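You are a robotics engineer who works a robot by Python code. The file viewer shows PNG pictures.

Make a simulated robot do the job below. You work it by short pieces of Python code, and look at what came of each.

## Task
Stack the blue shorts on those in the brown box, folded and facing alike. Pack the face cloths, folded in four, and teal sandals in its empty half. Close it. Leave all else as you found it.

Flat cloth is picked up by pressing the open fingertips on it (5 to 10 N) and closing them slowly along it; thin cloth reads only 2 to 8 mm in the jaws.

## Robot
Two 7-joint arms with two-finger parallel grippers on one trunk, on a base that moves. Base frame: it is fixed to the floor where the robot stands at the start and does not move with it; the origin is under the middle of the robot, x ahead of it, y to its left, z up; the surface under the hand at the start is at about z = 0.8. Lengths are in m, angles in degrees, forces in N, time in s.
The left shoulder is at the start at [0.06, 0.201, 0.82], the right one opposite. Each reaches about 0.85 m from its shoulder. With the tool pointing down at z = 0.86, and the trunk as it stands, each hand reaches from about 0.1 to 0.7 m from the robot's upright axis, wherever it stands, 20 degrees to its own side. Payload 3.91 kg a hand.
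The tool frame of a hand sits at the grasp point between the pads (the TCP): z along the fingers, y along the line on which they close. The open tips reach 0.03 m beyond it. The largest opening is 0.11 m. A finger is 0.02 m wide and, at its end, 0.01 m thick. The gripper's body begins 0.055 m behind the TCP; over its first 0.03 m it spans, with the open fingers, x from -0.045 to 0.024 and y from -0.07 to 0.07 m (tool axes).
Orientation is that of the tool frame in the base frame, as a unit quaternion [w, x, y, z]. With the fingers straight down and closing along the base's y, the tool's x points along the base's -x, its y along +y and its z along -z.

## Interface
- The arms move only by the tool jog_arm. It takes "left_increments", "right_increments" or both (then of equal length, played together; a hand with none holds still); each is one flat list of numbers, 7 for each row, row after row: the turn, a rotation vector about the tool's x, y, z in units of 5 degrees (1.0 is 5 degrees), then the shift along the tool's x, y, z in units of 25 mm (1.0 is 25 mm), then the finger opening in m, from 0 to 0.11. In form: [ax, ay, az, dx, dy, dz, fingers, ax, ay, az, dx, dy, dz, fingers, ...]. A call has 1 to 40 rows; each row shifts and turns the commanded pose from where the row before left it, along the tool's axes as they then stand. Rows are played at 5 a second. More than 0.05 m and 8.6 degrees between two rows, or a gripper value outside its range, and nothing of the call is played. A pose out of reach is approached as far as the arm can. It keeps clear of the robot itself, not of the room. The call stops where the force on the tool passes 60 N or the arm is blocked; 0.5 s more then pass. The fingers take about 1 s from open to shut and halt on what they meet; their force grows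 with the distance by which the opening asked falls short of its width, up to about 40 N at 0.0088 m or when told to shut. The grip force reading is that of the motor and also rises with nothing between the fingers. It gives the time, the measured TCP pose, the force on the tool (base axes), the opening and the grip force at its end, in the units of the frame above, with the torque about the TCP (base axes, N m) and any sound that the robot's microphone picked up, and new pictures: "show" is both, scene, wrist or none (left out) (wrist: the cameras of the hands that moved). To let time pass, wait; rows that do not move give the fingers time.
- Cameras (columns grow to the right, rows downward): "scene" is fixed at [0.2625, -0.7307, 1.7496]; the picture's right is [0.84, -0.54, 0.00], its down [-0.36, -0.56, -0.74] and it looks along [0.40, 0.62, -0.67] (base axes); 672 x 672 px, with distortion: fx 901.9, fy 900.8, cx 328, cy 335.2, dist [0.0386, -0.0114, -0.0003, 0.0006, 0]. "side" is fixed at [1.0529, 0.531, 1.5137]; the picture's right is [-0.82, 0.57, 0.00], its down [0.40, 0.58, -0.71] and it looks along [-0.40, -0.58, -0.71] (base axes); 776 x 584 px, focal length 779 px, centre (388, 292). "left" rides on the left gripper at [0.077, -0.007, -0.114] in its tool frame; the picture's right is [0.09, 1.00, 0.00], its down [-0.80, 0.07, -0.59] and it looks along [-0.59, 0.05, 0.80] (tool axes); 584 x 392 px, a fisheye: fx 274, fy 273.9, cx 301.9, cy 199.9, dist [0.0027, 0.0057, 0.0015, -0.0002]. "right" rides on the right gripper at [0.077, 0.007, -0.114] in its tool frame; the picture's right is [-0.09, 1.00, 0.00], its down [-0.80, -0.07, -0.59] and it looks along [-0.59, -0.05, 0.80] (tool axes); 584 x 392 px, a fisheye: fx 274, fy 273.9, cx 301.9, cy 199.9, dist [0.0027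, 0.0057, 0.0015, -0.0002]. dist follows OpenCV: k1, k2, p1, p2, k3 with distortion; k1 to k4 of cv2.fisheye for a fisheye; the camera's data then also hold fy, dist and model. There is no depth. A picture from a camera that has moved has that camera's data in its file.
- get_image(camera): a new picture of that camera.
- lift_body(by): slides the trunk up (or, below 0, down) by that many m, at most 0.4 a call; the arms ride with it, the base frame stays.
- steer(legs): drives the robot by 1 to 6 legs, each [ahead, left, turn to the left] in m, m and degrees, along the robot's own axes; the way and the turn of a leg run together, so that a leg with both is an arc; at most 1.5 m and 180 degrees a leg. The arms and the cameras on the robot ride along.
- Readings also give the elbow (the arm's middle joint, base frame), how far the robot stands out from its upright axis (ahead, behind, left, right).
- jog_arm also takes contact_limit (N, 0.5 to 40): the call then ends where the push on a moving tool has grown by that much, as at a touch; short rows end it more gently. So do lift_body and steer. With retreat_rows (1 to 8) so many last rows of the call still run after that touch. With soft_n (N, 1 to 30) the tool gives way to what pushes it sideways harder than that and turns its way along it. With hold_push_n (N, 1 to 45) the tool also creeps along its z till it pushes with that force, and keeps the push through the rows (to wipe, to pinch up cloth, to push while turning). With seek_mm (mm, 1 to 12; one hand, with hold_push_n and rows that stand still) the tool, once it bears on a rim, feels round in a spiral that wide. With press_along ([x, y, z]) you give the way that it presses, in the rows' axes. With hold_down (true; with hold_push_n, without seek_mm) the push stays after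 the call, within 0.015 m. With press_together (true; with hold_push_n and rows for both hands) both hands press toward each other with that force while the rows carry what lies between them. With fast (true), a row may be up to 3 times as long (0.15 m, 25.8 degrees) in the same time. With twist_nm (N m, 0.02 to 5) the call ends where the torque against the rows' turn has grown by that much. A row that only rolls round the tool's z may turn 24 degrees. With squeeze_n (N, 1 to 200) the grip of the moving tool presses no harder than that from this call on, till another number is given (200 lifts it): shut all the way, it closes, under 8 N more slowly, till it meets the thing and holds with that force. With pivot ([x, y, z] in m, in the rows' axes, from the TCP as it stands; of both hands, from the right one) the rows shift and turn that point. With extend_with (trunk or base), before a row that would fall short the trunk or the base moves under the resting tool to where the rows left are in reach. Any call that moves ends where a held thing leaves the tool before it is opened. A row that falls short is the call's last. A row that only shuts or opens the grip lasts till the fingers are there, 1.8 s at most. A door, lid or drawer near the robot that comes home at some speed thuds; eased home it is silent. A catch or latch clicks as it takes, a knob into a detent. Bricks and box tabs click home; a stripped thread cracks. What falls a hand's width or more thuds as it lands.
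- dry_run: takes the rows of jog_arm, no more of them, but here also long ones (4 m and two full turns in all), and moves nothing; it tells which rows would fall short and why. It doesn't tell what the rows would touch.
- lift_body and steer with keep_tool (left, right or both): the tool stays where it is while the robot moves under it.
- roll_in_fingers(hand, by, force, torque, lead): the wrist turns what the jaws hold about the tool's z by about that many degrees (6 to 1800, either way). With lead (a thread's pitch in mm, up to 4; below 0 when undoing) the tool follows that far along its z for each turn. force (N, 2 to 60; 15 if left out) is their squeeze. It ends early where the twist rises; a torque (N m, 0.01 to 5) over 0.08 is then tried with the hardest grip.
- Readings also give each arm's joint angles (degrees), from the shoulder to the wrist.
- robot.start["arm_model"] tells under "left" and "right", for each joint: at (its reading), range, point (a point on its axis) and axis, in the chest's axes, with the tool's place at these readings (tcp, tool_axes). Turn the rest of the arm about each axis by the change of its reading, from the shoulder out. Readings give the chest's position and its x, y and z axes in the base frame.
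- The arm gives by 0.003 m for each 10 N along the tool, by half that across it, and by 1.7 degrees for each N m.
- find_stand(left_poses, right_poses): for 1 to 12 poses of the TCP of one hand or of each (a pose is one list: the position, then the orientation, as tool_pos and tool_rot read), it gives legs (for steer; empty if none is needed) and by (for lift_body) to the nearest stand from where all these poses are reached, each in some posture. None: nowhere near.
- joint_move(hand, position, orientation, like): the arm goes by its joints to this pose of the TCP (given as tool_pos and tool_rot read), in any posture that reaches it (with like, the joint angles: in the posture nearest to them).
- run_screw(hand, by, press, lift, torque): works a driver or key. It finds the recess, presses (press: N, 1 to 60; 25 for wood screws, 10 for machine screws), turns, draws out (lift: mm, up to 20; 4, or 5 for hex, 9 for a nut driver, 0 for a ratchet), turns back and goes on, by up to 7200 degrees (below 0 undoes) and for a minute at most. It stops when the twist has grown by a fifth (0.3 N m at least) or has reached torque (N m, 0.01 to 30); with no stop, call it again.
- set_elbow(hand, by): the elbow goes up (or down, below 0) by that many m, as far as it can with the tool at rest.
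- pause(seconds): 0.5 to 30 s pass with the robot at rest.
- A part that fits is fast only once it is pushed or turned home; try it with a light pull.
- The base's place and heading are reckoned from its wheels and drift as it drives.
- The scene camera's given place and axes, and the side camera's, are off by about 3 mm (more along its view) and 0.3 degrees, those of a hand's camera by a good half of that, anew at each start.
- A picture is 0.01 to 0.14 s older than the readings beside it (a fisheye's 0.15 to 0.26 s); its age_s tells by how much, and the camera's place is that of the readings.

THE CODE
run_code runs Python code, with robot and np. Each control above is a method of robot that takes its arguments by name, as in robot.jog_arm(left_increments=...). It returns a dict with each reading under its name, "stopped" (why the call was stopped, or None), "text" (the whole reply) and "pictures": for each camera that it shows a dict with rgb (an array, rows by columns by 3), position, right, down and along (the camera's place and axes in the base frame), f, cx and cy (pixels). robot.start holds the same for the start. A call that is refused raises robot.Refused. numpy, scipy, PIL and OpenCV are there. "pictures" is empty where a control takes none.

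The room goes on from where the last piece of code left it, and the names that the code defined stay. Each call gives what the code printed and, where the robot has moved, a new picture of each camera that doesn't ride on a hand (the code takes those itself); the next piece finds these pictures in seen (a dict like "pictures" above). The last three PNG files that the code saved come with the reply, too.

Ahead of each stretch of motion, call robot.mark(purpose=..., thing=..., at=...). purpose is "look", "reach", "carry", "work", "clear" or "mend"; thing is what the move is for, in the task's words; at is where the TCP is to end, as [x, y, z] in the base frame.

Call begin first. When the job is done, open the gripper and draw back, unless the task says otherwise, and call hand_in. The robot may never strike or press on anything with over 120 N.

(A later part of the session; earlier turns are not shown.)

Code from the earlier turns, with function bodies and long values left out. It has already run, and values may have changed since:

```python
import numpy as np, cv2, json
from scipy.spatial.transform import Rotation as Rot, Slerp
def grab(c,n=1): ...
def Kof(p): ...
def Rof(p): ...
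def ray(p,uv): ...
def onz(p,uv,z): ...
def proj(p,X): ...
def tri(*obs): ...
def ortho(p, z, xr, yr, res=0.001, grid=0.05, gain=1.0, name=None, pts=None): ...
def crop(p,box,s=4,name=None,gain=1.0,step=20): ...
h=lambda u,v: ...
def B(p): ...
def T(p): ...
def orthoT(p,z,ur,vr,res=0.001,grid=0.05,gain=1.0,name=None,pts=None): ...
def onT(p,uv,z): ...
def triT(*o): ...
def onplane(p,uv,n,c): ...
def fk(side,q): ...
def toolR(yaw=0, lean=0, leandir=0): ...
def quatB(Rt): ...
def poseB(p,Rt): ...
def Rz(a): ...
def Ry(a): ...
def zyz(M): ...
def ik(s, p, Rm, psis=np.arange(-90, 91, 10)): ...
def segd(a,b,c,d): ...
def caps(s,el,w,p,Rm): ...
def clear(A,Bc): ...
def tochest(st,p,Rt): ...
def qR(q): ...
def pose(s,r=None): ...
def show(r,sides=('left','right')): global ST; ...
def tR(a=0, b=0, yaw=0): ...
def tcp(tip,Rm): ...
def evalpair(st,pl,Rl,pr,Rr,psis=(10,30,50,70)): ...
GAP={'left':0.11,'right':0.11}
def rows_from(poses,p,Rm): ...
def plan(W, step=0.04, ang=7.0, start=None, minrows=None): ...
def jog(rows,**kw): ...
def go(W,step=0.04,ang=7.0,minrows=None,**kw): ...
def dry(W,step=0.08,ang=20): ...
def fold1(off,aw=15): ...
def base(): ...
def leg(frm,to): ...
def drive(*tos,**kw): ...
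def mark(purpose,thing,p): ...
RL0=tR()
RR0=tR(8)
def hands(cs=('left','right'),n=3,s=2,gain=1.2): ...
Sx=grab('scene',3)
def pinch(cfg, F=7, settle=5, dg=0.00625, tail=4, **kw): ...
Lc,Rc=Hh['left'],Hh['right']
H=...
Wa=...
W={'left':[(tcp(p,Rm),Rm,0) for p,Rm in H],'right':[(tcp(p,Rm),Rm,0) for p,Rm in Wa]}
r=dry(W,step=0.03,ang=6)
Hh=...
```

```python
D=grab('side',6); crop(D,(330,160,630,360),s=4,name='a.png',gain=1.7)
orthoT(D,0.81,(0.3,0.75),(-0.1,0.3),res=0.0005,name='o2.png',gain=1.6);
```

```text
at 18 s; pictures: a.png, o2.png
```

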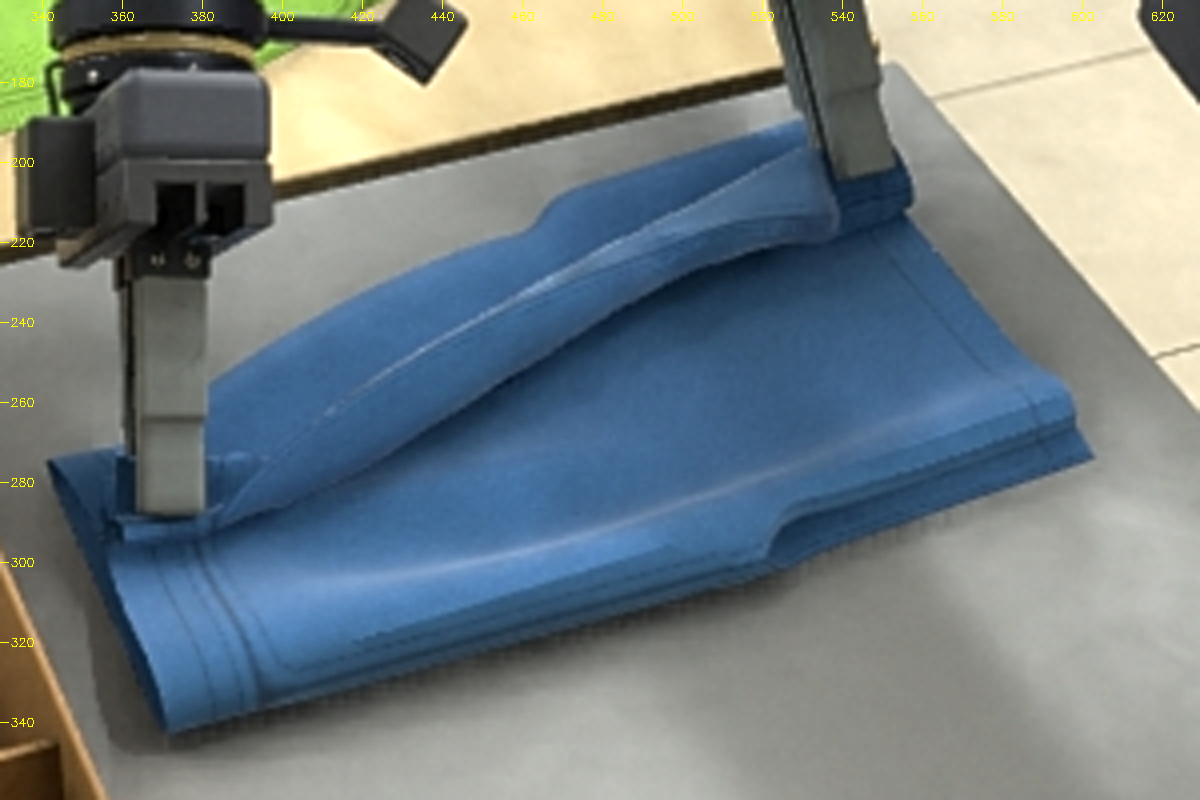

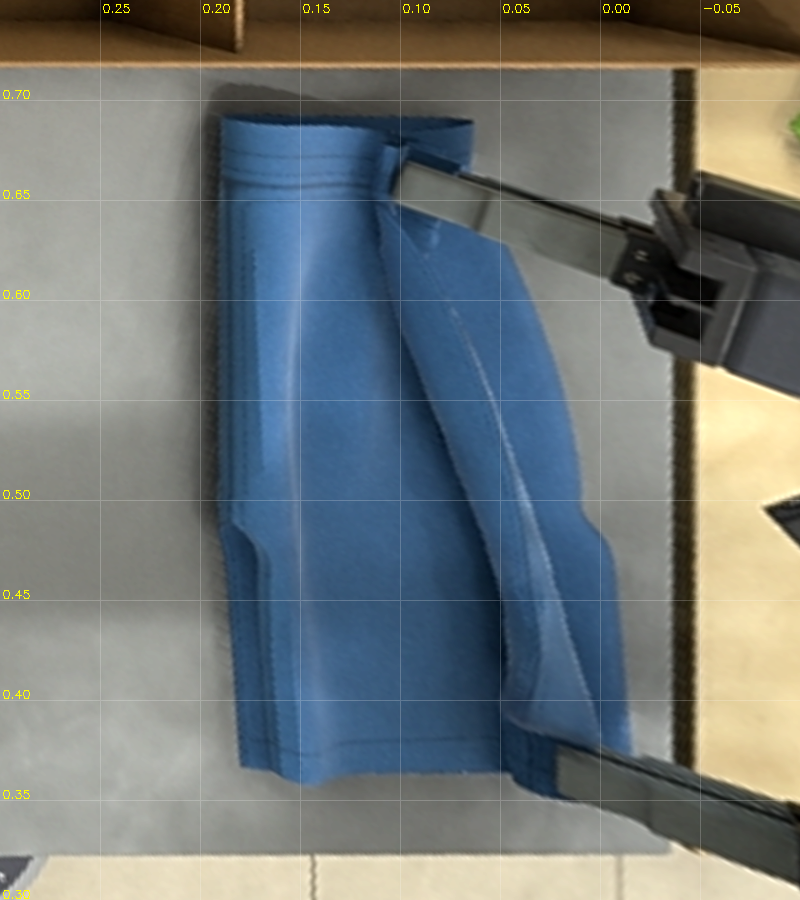

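```python
W={}
for s in ('left','right'):
    p,Rm=pose(s); y=Rm[:,1]; z=Rm[:,2]
    W[s]=[(p+y*0.008,Rm,0.03),(p+y*0.016-z*0.004,Rm,0.05),(p+y*0.02-z*0.035,Rm,0.055),(p+y*0.025-z*0.06+np.array([0,0,0.03]),tR(0 if s=='left' else 10,30),0.07)]
GAP['left']=GAP['right']=0.005
mark('clear','blue shorts',W['left'][-1][0])
go(W,step=[0.004,0.004,0.012,0.025])
D=grab('side',6); crop(D,(330,160,630,360),s=4,name='a.png',gain=1.7)
orthoT(D,0.81,(0.3,0.75),(-0.1,0.3),res=0.0005,name='o2.png',gain=1.6);
```

```text
t=21.3 stopped=None
 left: p=[ 0.3744 -0.0143  0.9308] z=[ 0.    0.5  -0.87] y=[0.   0.87 0.5 ] F=[0.3 0.2 0.1] gap=0.0697 gf=0.0 q=[-67.1, 73.4, -3.4, 54.2, -22.8, 95.3, 55.7] el=[0.2  0.12 1.21]
 right: p=[0.6418 0.0664 0.9293] z=[ 0.18  0.49 -0.85] y=[0.   0.87 0.5 ] F=[ 0.4  0.  -0.2] gap=0.0702 gf=0.0 q=[21.0, 40.5, 22.4, 79.9, -8.8, 45.3, 13.9] el=[ 0.35 -0.17  1.23]
 base T=[0.002 0.119] hd=14.3 chest z=1.0188
left joints allow a turn about the tool's z of: [240.0, -100.0] |right joints allow a turn about the tool's z of: [90.0, -220.0]
at 21 s; pictures: scene, side, a.png, o2.png
```

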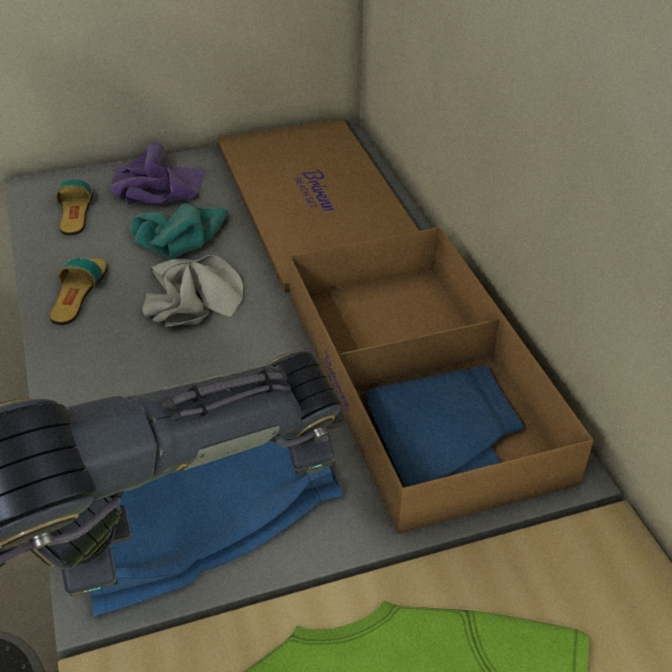

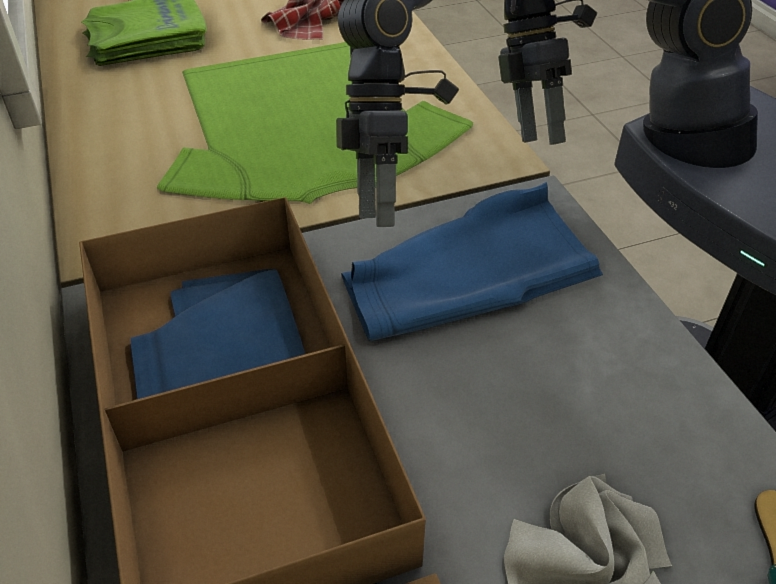

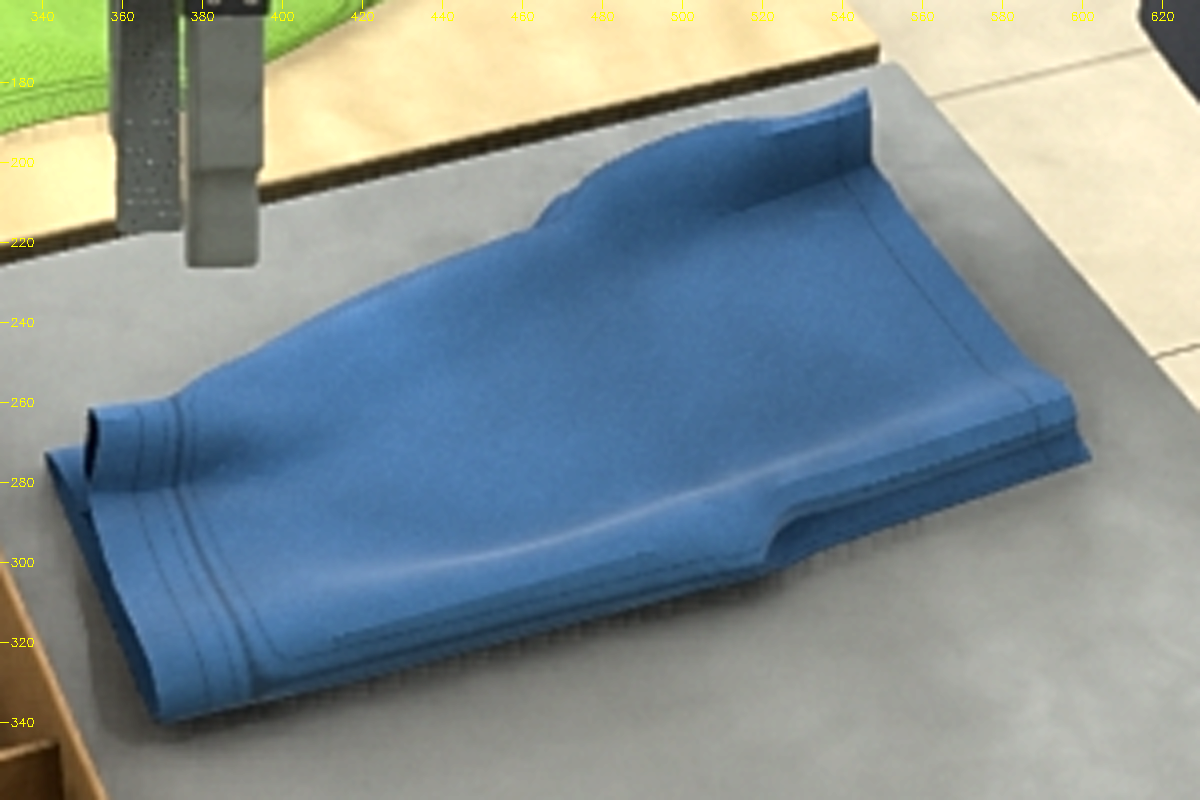

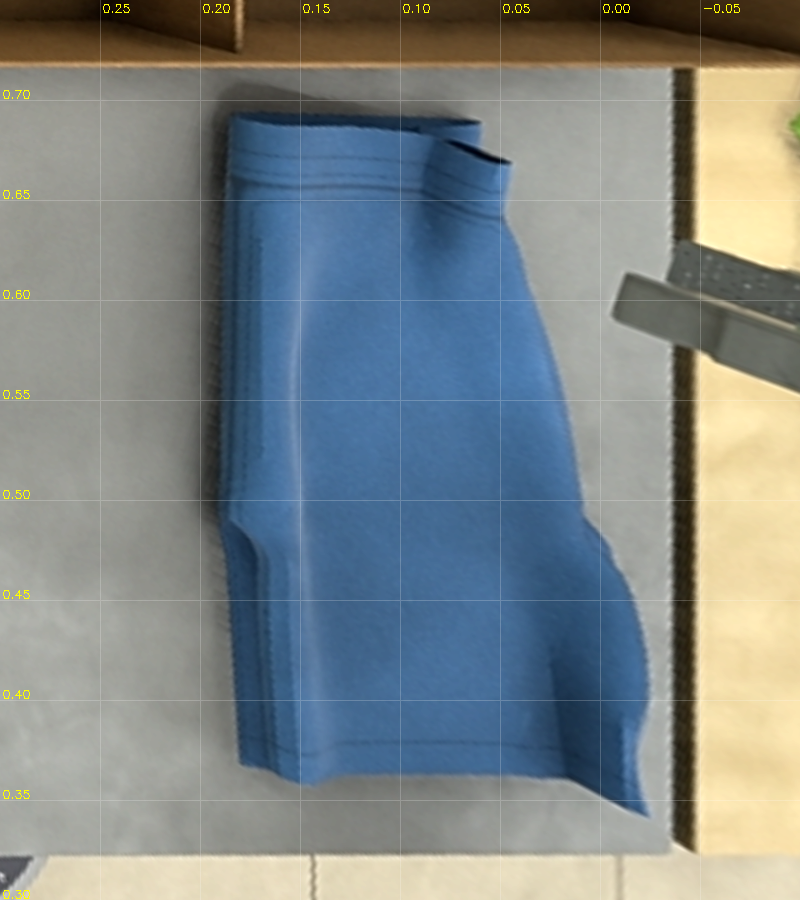

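```python
Hh=hands(gain=1.5); Sx=grab('scene',6); crop(Sx,(60,420,380,640),s=4,name='a.png',gain=1.8);
```

```text
at 21 s; pictures: left.png, right.png, a.png
```

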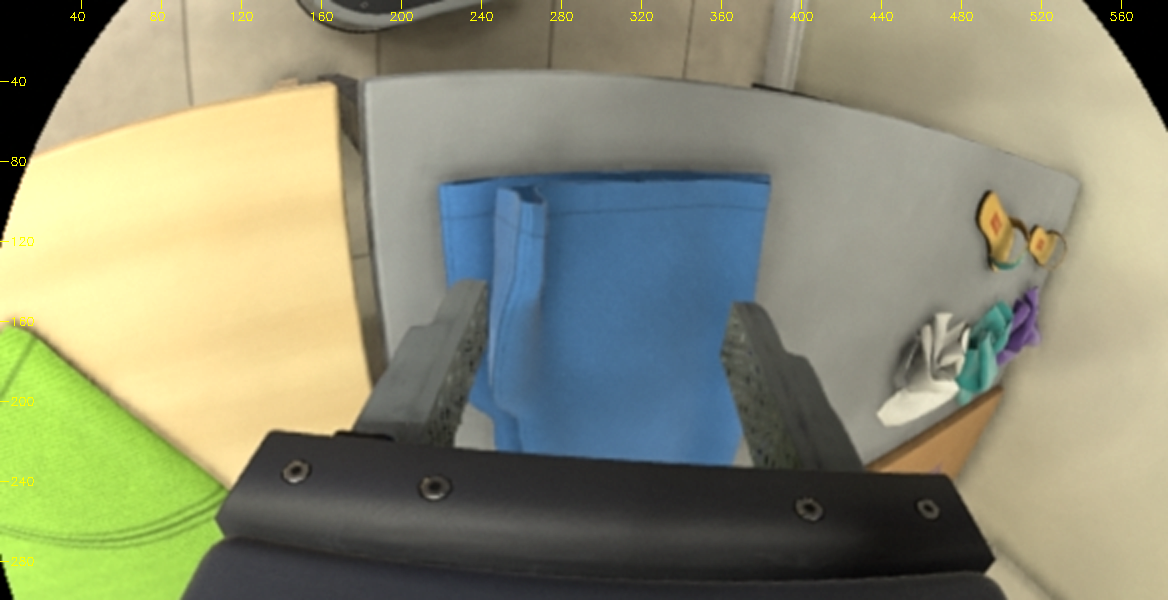

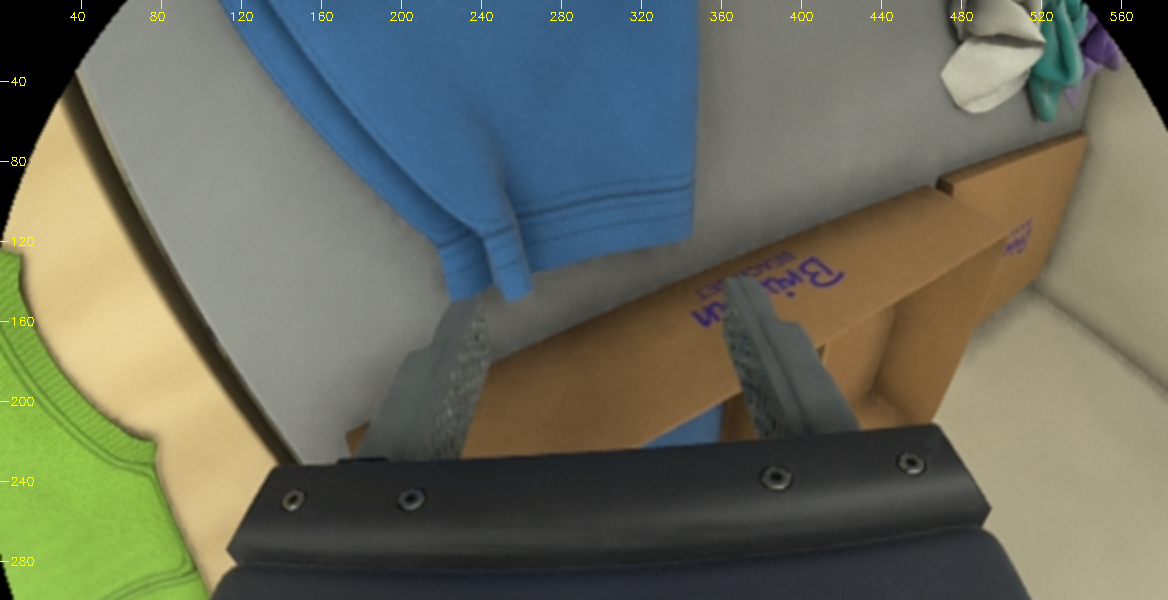

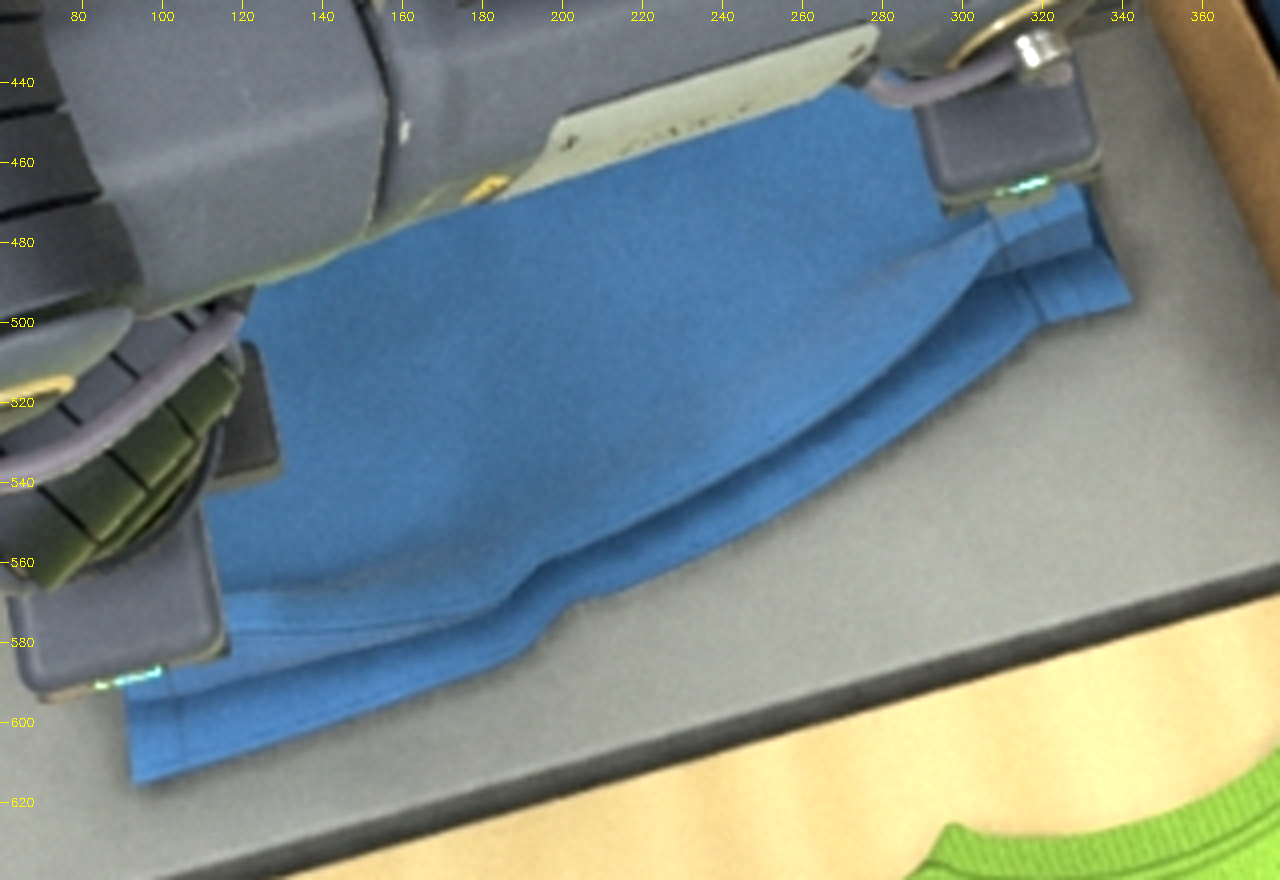

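```python
print(triT((D,(545.5,182)),(Hh['left'],(249,93))),triT((D,(352,261)),(Hh['right'],(254,150))))
def lowf(pt,Rm,g,sgn=-1):   # TCP that puts the outer tip edge of one finger at pt
    return np.array(pt,float)-Rm[:,2]*0.03-sgn*Rm[:,1]*(g/2+0.01)
Ra=tR(0,30); Rb=tR(10,30); g=0.05
W={'left':[(lowf((0.374,0.052,0.84),Ra,g),Ra,g),(lowf((0.374,0.04,0.812),Ra,g),Ra,g),(lowf((0.374,0.0,0.809),Ra,g),Ra,g),(lowf((0.374,-0.022,0.809),Ra,g),Ra,g),(lowf((0.374,-0.035,0.875),Ra,g),Ra,0.06)],
   'right':[(lowf((0.666,0.122,0.842),Rb,g),Rb,g),(lowf((0.666,0.112,0.814),Rb,g),Rb,g),(lowf((0.666,0.08,0.811),Rb,g),Rb,g),(lowf((0.666,0.058,0.811),Rb,g),Rb,g),(lowf((0.645,0.045,0.875),Rb,g),Rb,0.06)]}
r=dry(W,step=0.03)
if 'every row' in r['text']:
    mark('work','blue shorts',W['left'][3][0])
    go(W,step=[0.025,0.014,0.012,0.012,0.025])
    D=grab('side',6); crop(D,(330,160,630,360),s=4,name='a.png',gain=1.7)
    orthoT(D,0.81,(0.3,0.75),(-0.1,0.3),res=0.0005,name='o2.png',gain=1.6);
```

```text
(array([ 0.3539, -0.0051,  0.8255]), [0.0013, 0.0013]) (array([0.6757, 0.0718, 0.8362]), [0.0012, 0.0012])
9 rows: every row is in reach
t=24.7 stopped=None
 left: p=[ 0.3741 -0.0193  0.9179] z=[-0.    0.5  -0.87] y=[0.   0.87 0.5 ] F=[0.1 0.1 0.2] gap=0.0597 gf=0.0 q=[-67.2, 75.3, -3.7, 53.2, -22.1, 94.8, 55.9] el=[0.2  0.12 1.2 ]
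 right: p=[0.6399 0.0605 0.9176] z=[ 0.17  0.49 -0.85] y=[0.   0.87 0.5 ] F=[ 0.  -0.1  0.3] gap=0.0597 gf=0.2 q=[23.3, 41.4, 24.0, 80.7, -9.9, 44.5, 13.1] el=[ 0.35 -0.17  1.23]
 base T=[0.002 0.119] hd=14.3 chest z=1.0192
left joints allow a turn about the tool's z of: [240.0, -110.0] |right joints allow a turn about the tool's z of: [110.0, -220.0]
at 25 s; pictures: scene, side, a.png, o2.png
```

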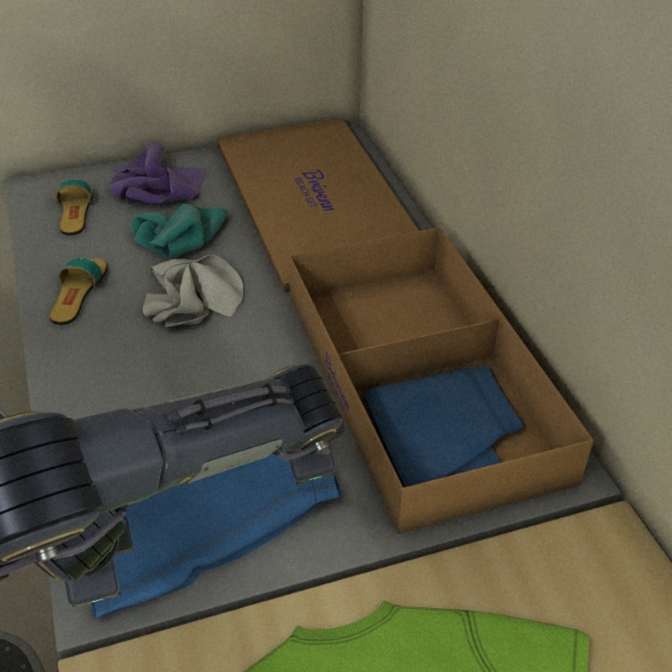

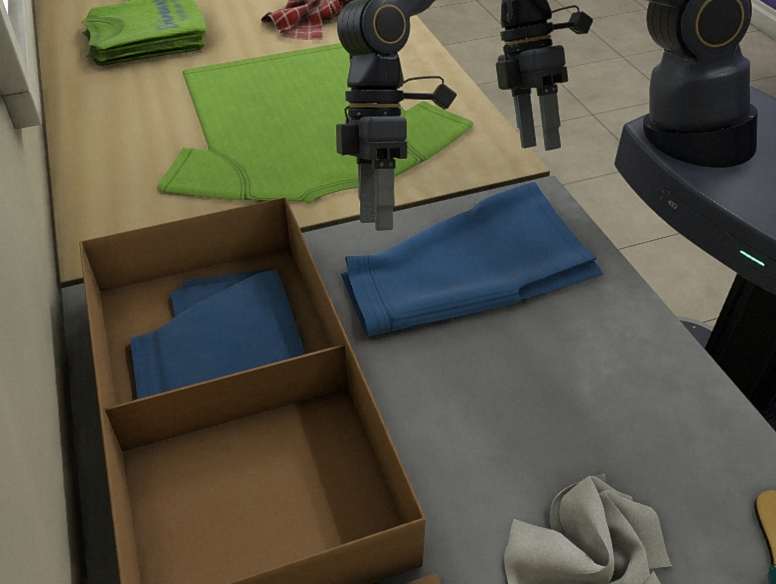

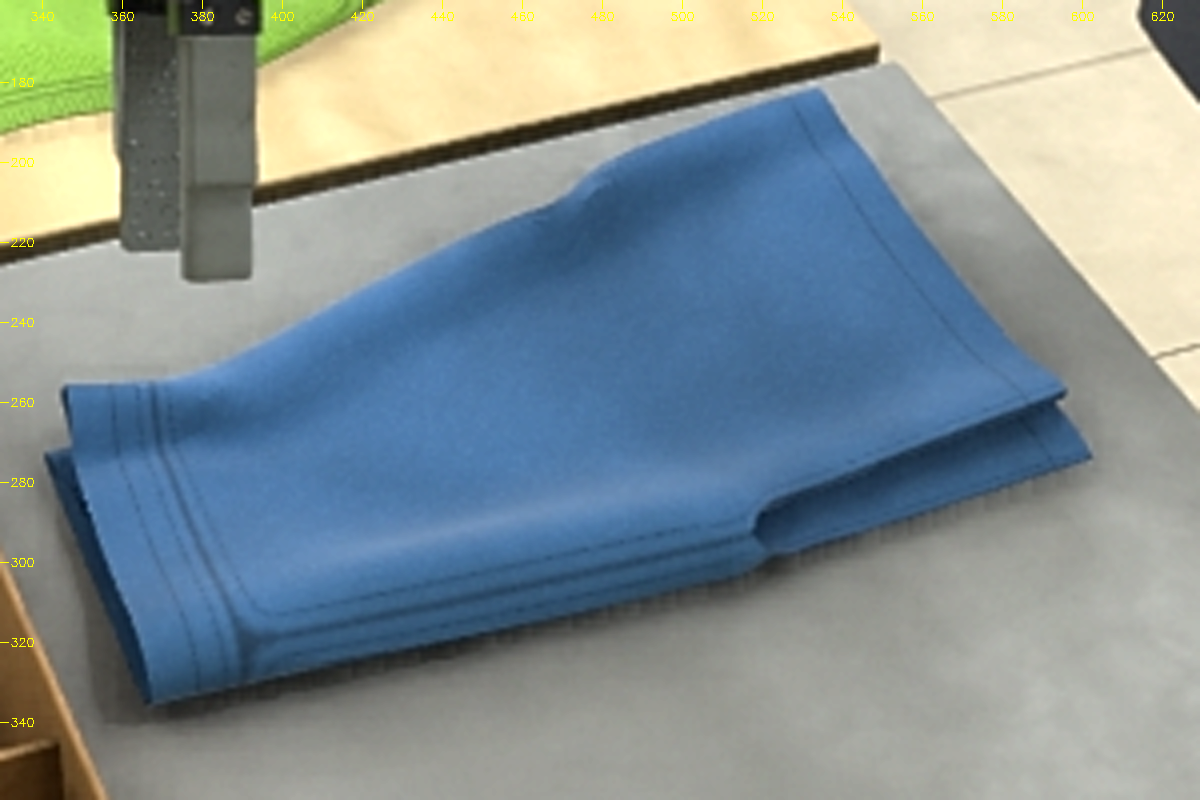

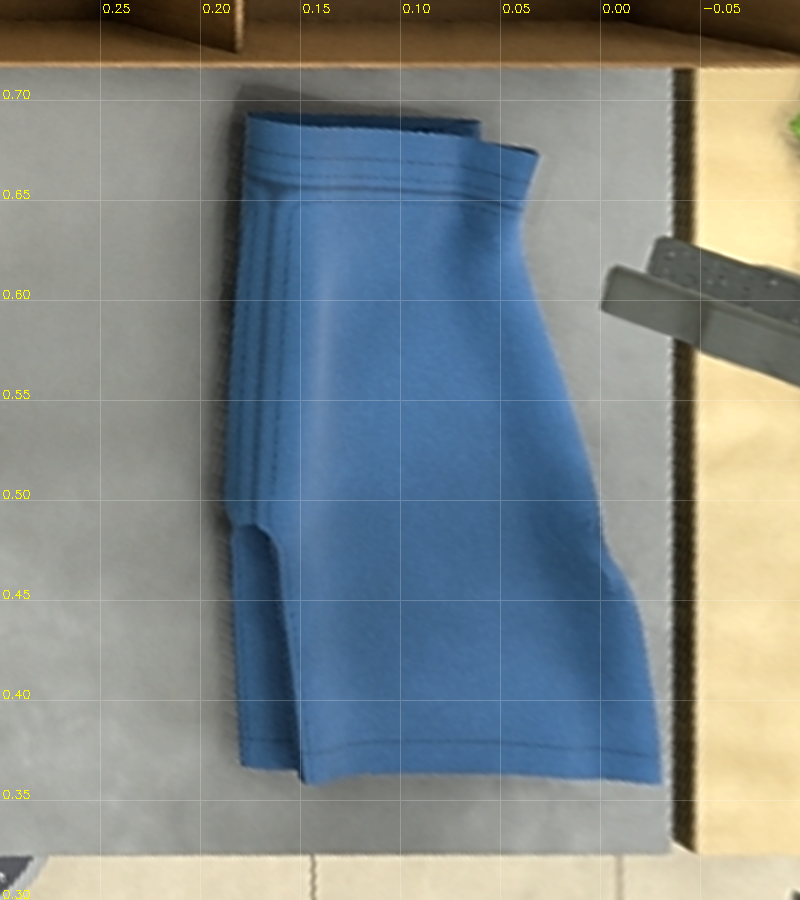

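```python
def rel(W,st,dz=0.0):
    # poses meant for stand st (trunk dz higher), expressed for the present stand
    b=base(); Rr=Rz(np.radians(b[2]-st[2])); o={}
    for s,ws in W.items():
        o[s]=[(Rr@(np.array(p)-np.array([st[0],st[1],0]))+np.array([b[0],b[1],-dz]),Rr@Rm,g) for p,Rm,g in ws]
    return o
def pair(u,z,a,vl,vr,g=0,out=10):
    Rl=Rot.from_euler('y',-a,degrees=True).as_matrix()@tR(0,-out,-90); Rr=Rot.from_euler('y',-a,degrees=True).as_matrix()@tR(0,out,90)
    return (tcp((u,vl,z),Rl),Rl,g),(tcp((u,vr,z),Rr),Rr,g)
def pairs(lst):
    ps=[pair(*x) for x in lst]; return {'left':[p[0] for p in ps],'right':[p[1] for p in ps]}
ST2=(0.2,0.29,0.0)
vl,vr=0.158,0.04
W=pairs([(0.49,0.99,0,vl,vr,0.075),(0.49,0.81,0,vl,vr,0.075),(0.52,1.0,5,vl,vr),(0.66,1.08,20,vl+0.01,vr+0.01),(0.9,1.07,45,vl+0.02,vr+0.02),(0.95,1.0,45,vl+0.02,vr+0.02),(0.80,0.84,12,vl+0.02,vr+0.02)])
dry(rel(W,ST2,0.11),step=0.06,ang=15)
for i in range(7): print(evalpair(ST2+(0.31,),W['left'][i][0],W['left'][i][1],W['right'][i][0],W['right'][i][1]))
print(rel(W,ST2,0.11)['left'][0][0],rel(W,ST2,0.11)['right'][0][0])
```

```text
25 rows: every row is in reach
(0.053, (70, 70))
(0.035, (70, 70))
(0.053, (70, 70))
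(0.053, (70, 70))
(0.053, (70, 70))
(0.053, (70, 70))
(0.053, (70, 70))
[0.3144 0.0675 0.9095] [ 0.3461 -0.0569  0.9095]
at 25 s; pictures: scene, side
```

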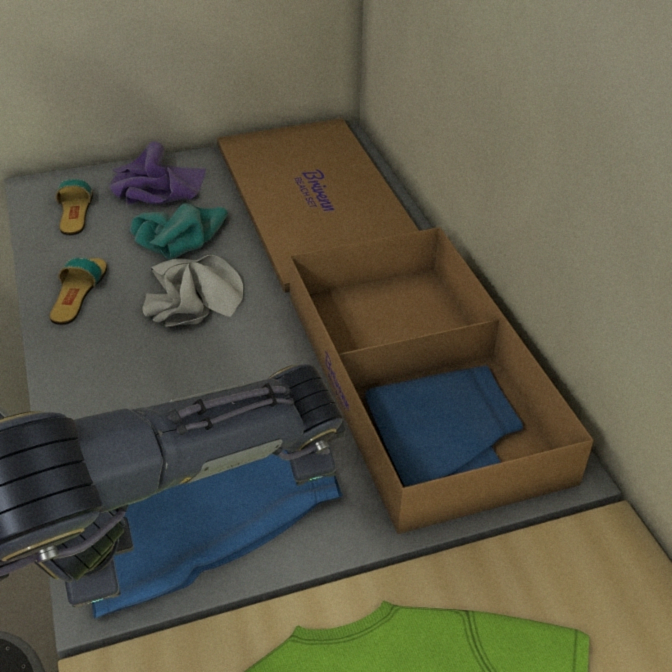

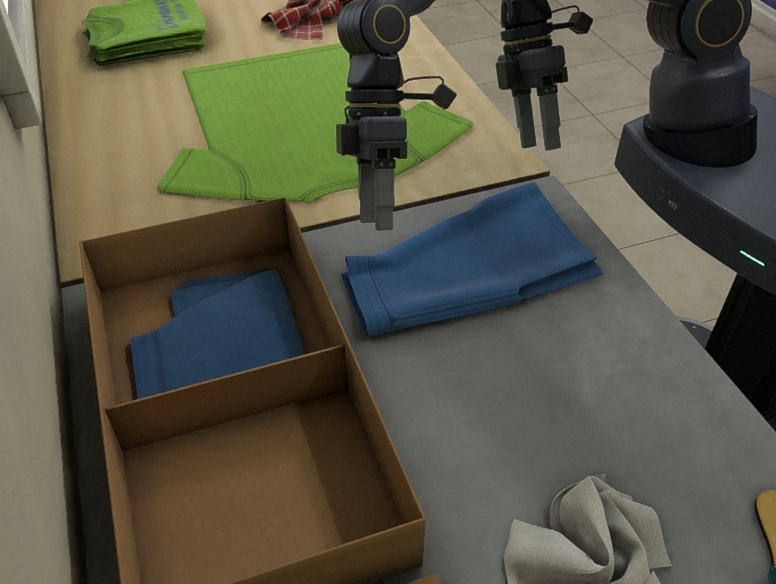

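```python
Wh=pairs([(0.49,0.89,0,vl,vr,0.075)])
pl,Rl=pose('left'); pr,Rr=pose('right')
W={'left':[((0.42,0.11,0.93),Slerp([0,1],Rot.from_matrix([Rl,Wh['left'][0][1]]))(0.5).as_matrix(),0.07),Wh['left'][0]],
   'right':[((0.59,0.02,0.93),Slerp([0,1],Rot.from_matrix([Rr,Wh['right'][0][1]]))(0.5).as_matrix(),0.07),Wh['right'][0]]}
r=dry(W,step=0.04,ang=8)
if 'every row' in r['text']:
    mark('reach','blue shorts',Wh['right'][0][0])
    go(W,ang=8)
    show(robot.lift_body(by=0.11,keep_tool='both'))
    drive((0.03,0.29,0.0),keep_tool='both')
    Hh=hands()
```

```text
13 rows: every row is in reach
t=28.6 stopped=None
 left: p=[0.4896 0.1642 0.9203] z=[ 0.   -0.18 -0.98] y=[1.   0.01 0.  ] F=[-0.1 -0.1  0. ] gap=0.0737 gf=0.1 q=[-17.2, 53.2, 24.4, 78.9, -30.2, 62.2, -53.0] el=[0.26 0.39 1.24]
 right: p=[0.4904 0.0341 0.9197] z=[ 0.01  0.17 -0.98] y=[-1.    0.   -0.01] F=[-0.5 -0.1  0. ] gap=0.0737 gf=0.1 q=[29.3, 28.5, 38.3, 105.8, -35.0, 54.6, -49.2] el=[ 0.29 -0.2   1.27]
 base T=[0.002 0.119] hd=14.3 chest z=1.0184
left joints allow a turn about the tool's z of: [130.0, -280.0] |right joints allow a turn about the tool's z of: [300.0, -140.0]
t=30.9 stopped=None
 left: p=[0.49  0.164 0.919] z=[ 0.   -0.18 -0.98] y=[1.   0.01 0.  ] F=[ 0.2  0.1 -0.1] gap=0.0737 gf=0.0 q=[-15.3, 63.6, 20.0, 81.8, -35.5, 48.8, -51.4] el=[0.3  0.38 1.3 ]
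 right: p=[0.4908 0.0341 0.9188] z=[ 0.01  0.17 -0.98] y=[-1.    0.   -0.01] F=[0.2 0.1 0. ] gap=0.0737 gf=0.1 q=[27.3, 41.5, 28.6, 108.8, -48.4, 39.8, -42.1] el=[ 0.35 -0.19  1.33]
 base T=[0.002 0.119] hd=14.3 chest z=1.1287
t=35.2 stopped=None
 left: p=[0.4913 0.1626 0.9197] z=[ 0.   -0.18 -0.98] y=[1.   0.01 0.  ] F=[ 0.3  0.3 -0.2] gap=0.0737 gf=0.1 q=[-24.6, 64.7, 15.6, 82.0, -33.0, 44.5, -32.0] el=[0.37 0.42 1.31]
 right: p=[0.492  0.0332 0.9199] z=[ 0.01  0.17 -0.99] y=[-1.    0.   -0.01] F=[ 0.1  0.3 -0.4] gap=0.0737 gf=0.1 q=[36.8, 42.4, 33.4, 103.3, -46.5, 47.0, -66.4] el=[ 0.28 -0.13  1.32]
 base T=[0.032 0.293] hd=0.1 chest z=1.1286
at 35 s; pictures: scene, side, left.png, right.png
```

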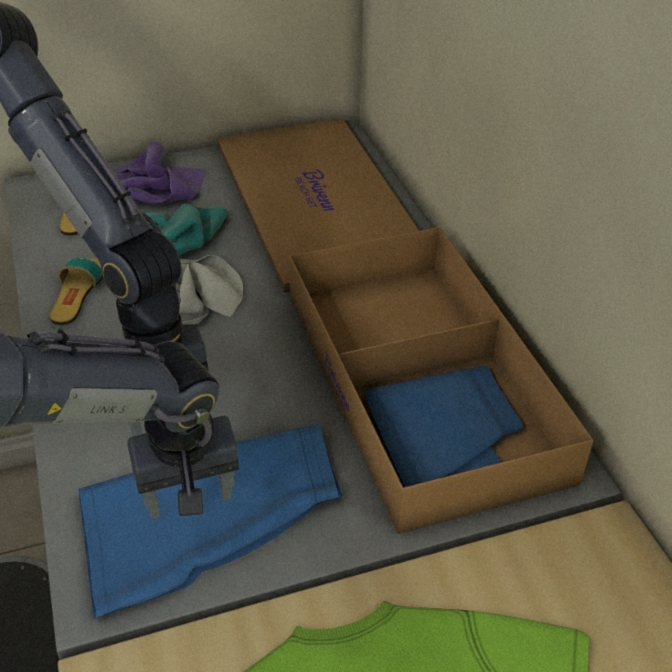

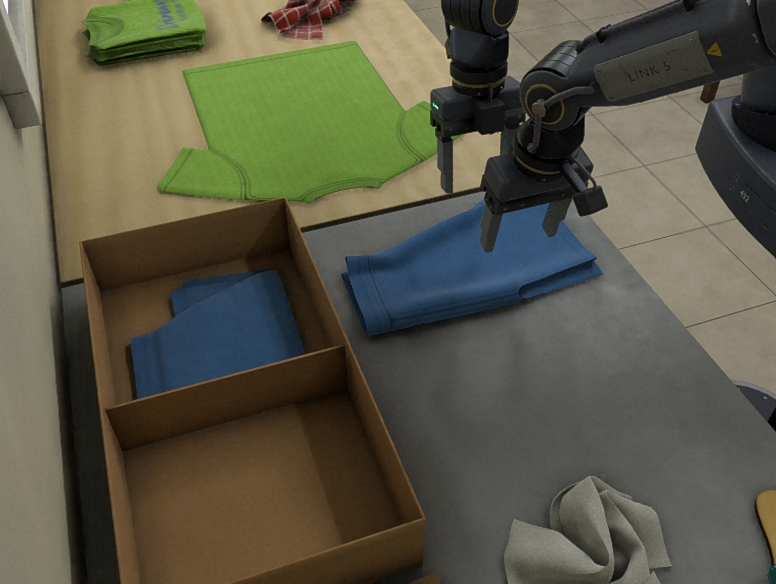

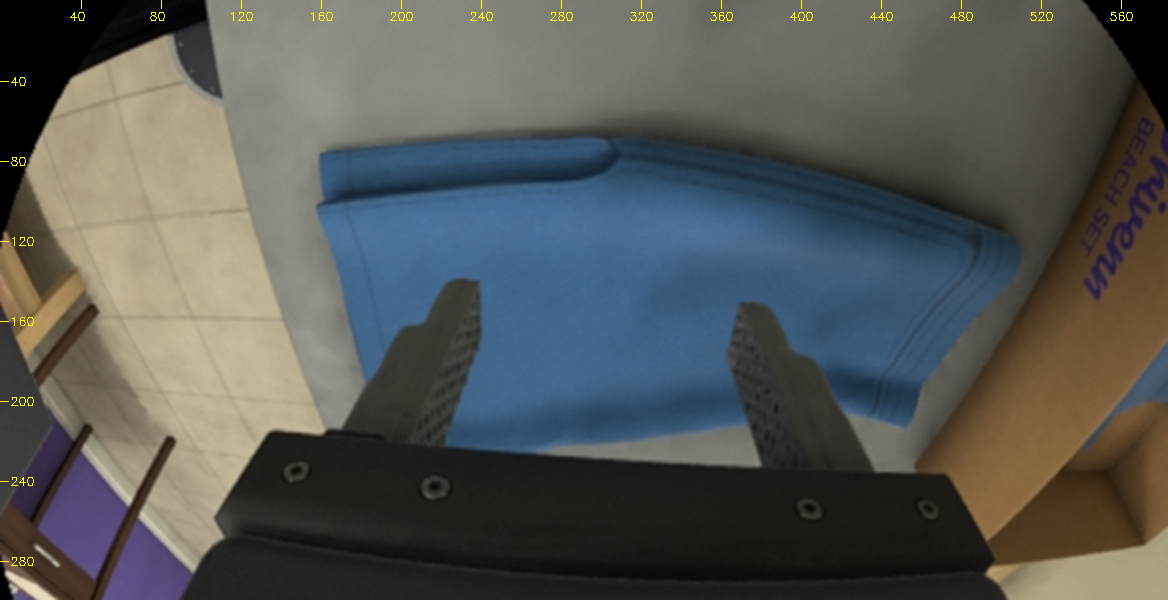

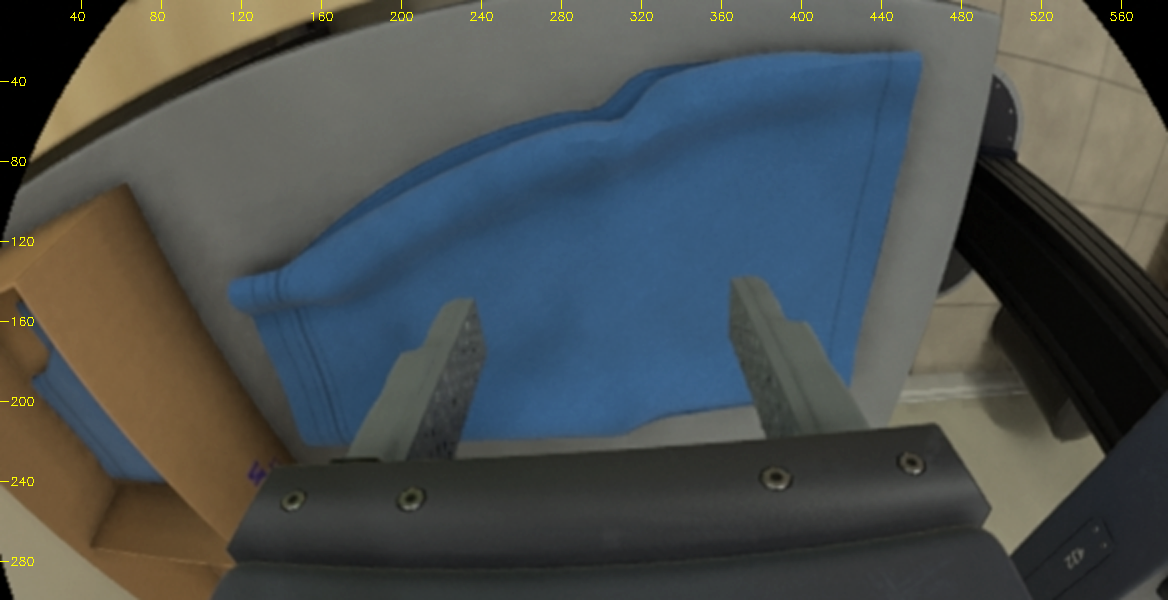

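```python
Lc,Rc=Hh['left'],Hh['right']
for z in (0.15,0.22): print(z,onT(Lc,[(86,20),(90,35),(98,46),(110,51)],z)[:,:2].tolist(),onT(Rc,[(497,35),(508,55),(510,72),(485,135),(470,147)],z)[:,:2].tolist())
print('dark',onT(Rc,[(497,160),(520,185)],0.0),onT(Rc,[(527,219),(543,215)],0.4))
print('wall',onT(Rc,[(455,190),(510,188)],0.0))
print('L: crotch',onT(Lc,(306,72),0.806),'hem in',onT(Lc,(160,77),0.803),'waist',onT(Lc,(509,125),0.815),'top leg edge',onT(Lc,(240,93),0.82))
print('R: hem',onT(Rc,(460,28),0.81),'edge',onT(Rc,(300,55),0.803),onT(Rc,(300,61),0.815))
crop(Rc,(440,100,584,260),s=6,name='a.png',gain=2.0);
```

```text
0.15 [[-0.2831, 0.1759], [-0.2779, 0.1157], [-0.2501, 0.067], [-0.1982, 0.0394]] [[-0.1883, 0.0815], [-0.2595, 0.1493], [-0.2905, 0.2161], [-0.2579, 0.5142], [-0.1976, 0.5784]]
0.22 [[-0.2213, 0.1825], [-0.2165, 0.1271], [-0.191, 0.0824], [-0.1432, 0.057]] [[-0.134, 0.0699], [-0.1995, 0.1323], [-0.2281, 0.1937], [-0.198, 0.4678], [-0.1426, 0.5268]]
dark [[-0.5382  0.7787  0.    ]
 [-0.8434  0.9901  0.    ]] [[-0.5151  0.8117  0.4   ]
 [-0.6264  0.798   0.4   ]]
wall [[-0.3201  0.9962  0.    ]
 [-0.762   1.0116  0.    ]]
L: crotch [0.4909 0.1815 0.806 ] hem in [0.3633 0.1737 0.803 ] waist [0.6953 0.1736 0.815 ] top leg edge [0.4404 0.1654 0.82  ]
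R: hem [ 0.3613 -0.0279  0.81  ] edge [ 0.4901 -0.0008  0.803 ] [0.4903 0.0006 0.815 ]
at 35 s; pictures: a.png
```

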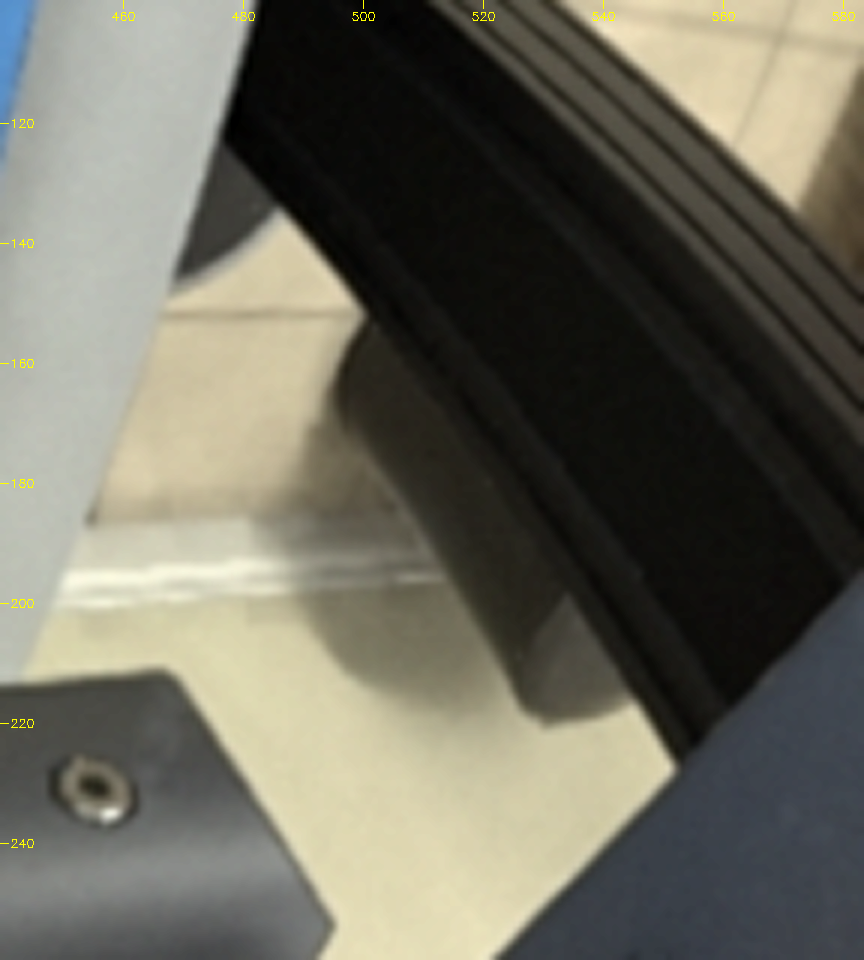

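```python
drive((0.2,0.293,0.0),keep_tool='both')
vl,vr=0.149,0.032
Hh=hands(); Lc,Rc=Hh['left'],Hh['right']
orthoT(Lc,0.806,(0.3,0.75),(-0.08,0.26),res=0.0007,name='o1.png',gain=1.3);
```

```text
t=39.1 stopped=None
 left: p=[0.4895 0.1636 0.92  ] z=[ 0.   -0.18 -0.98] y=[ 1.  0. -0.] F=[-0.1 -0.  -0.5] gap=0.0737 gf=0.1 q=[-41.9, 55.1, 9.7, 110.7, -34.9, 26.1, -8.9] el=[0.47 0.38 1.37]
 right: p=[0.4895 0.0343 0.9202] z=[ 0.01  0.17 -0.99] y=[-1.    0.   -0.01] F=[ 0.3 -0.   0.1] gap=0.0737 gf=0.0 q=[46.2, 24.4, 29.2, 136.2, -51.7, 27.6, -62.1] el=[ 0.36 -0.11  1.38]
 base T=[0.201 0.292] hd=0.0 chest z=1.1286
at 39 s; pictures: scene, side, left.png, right.png, o1.png
```

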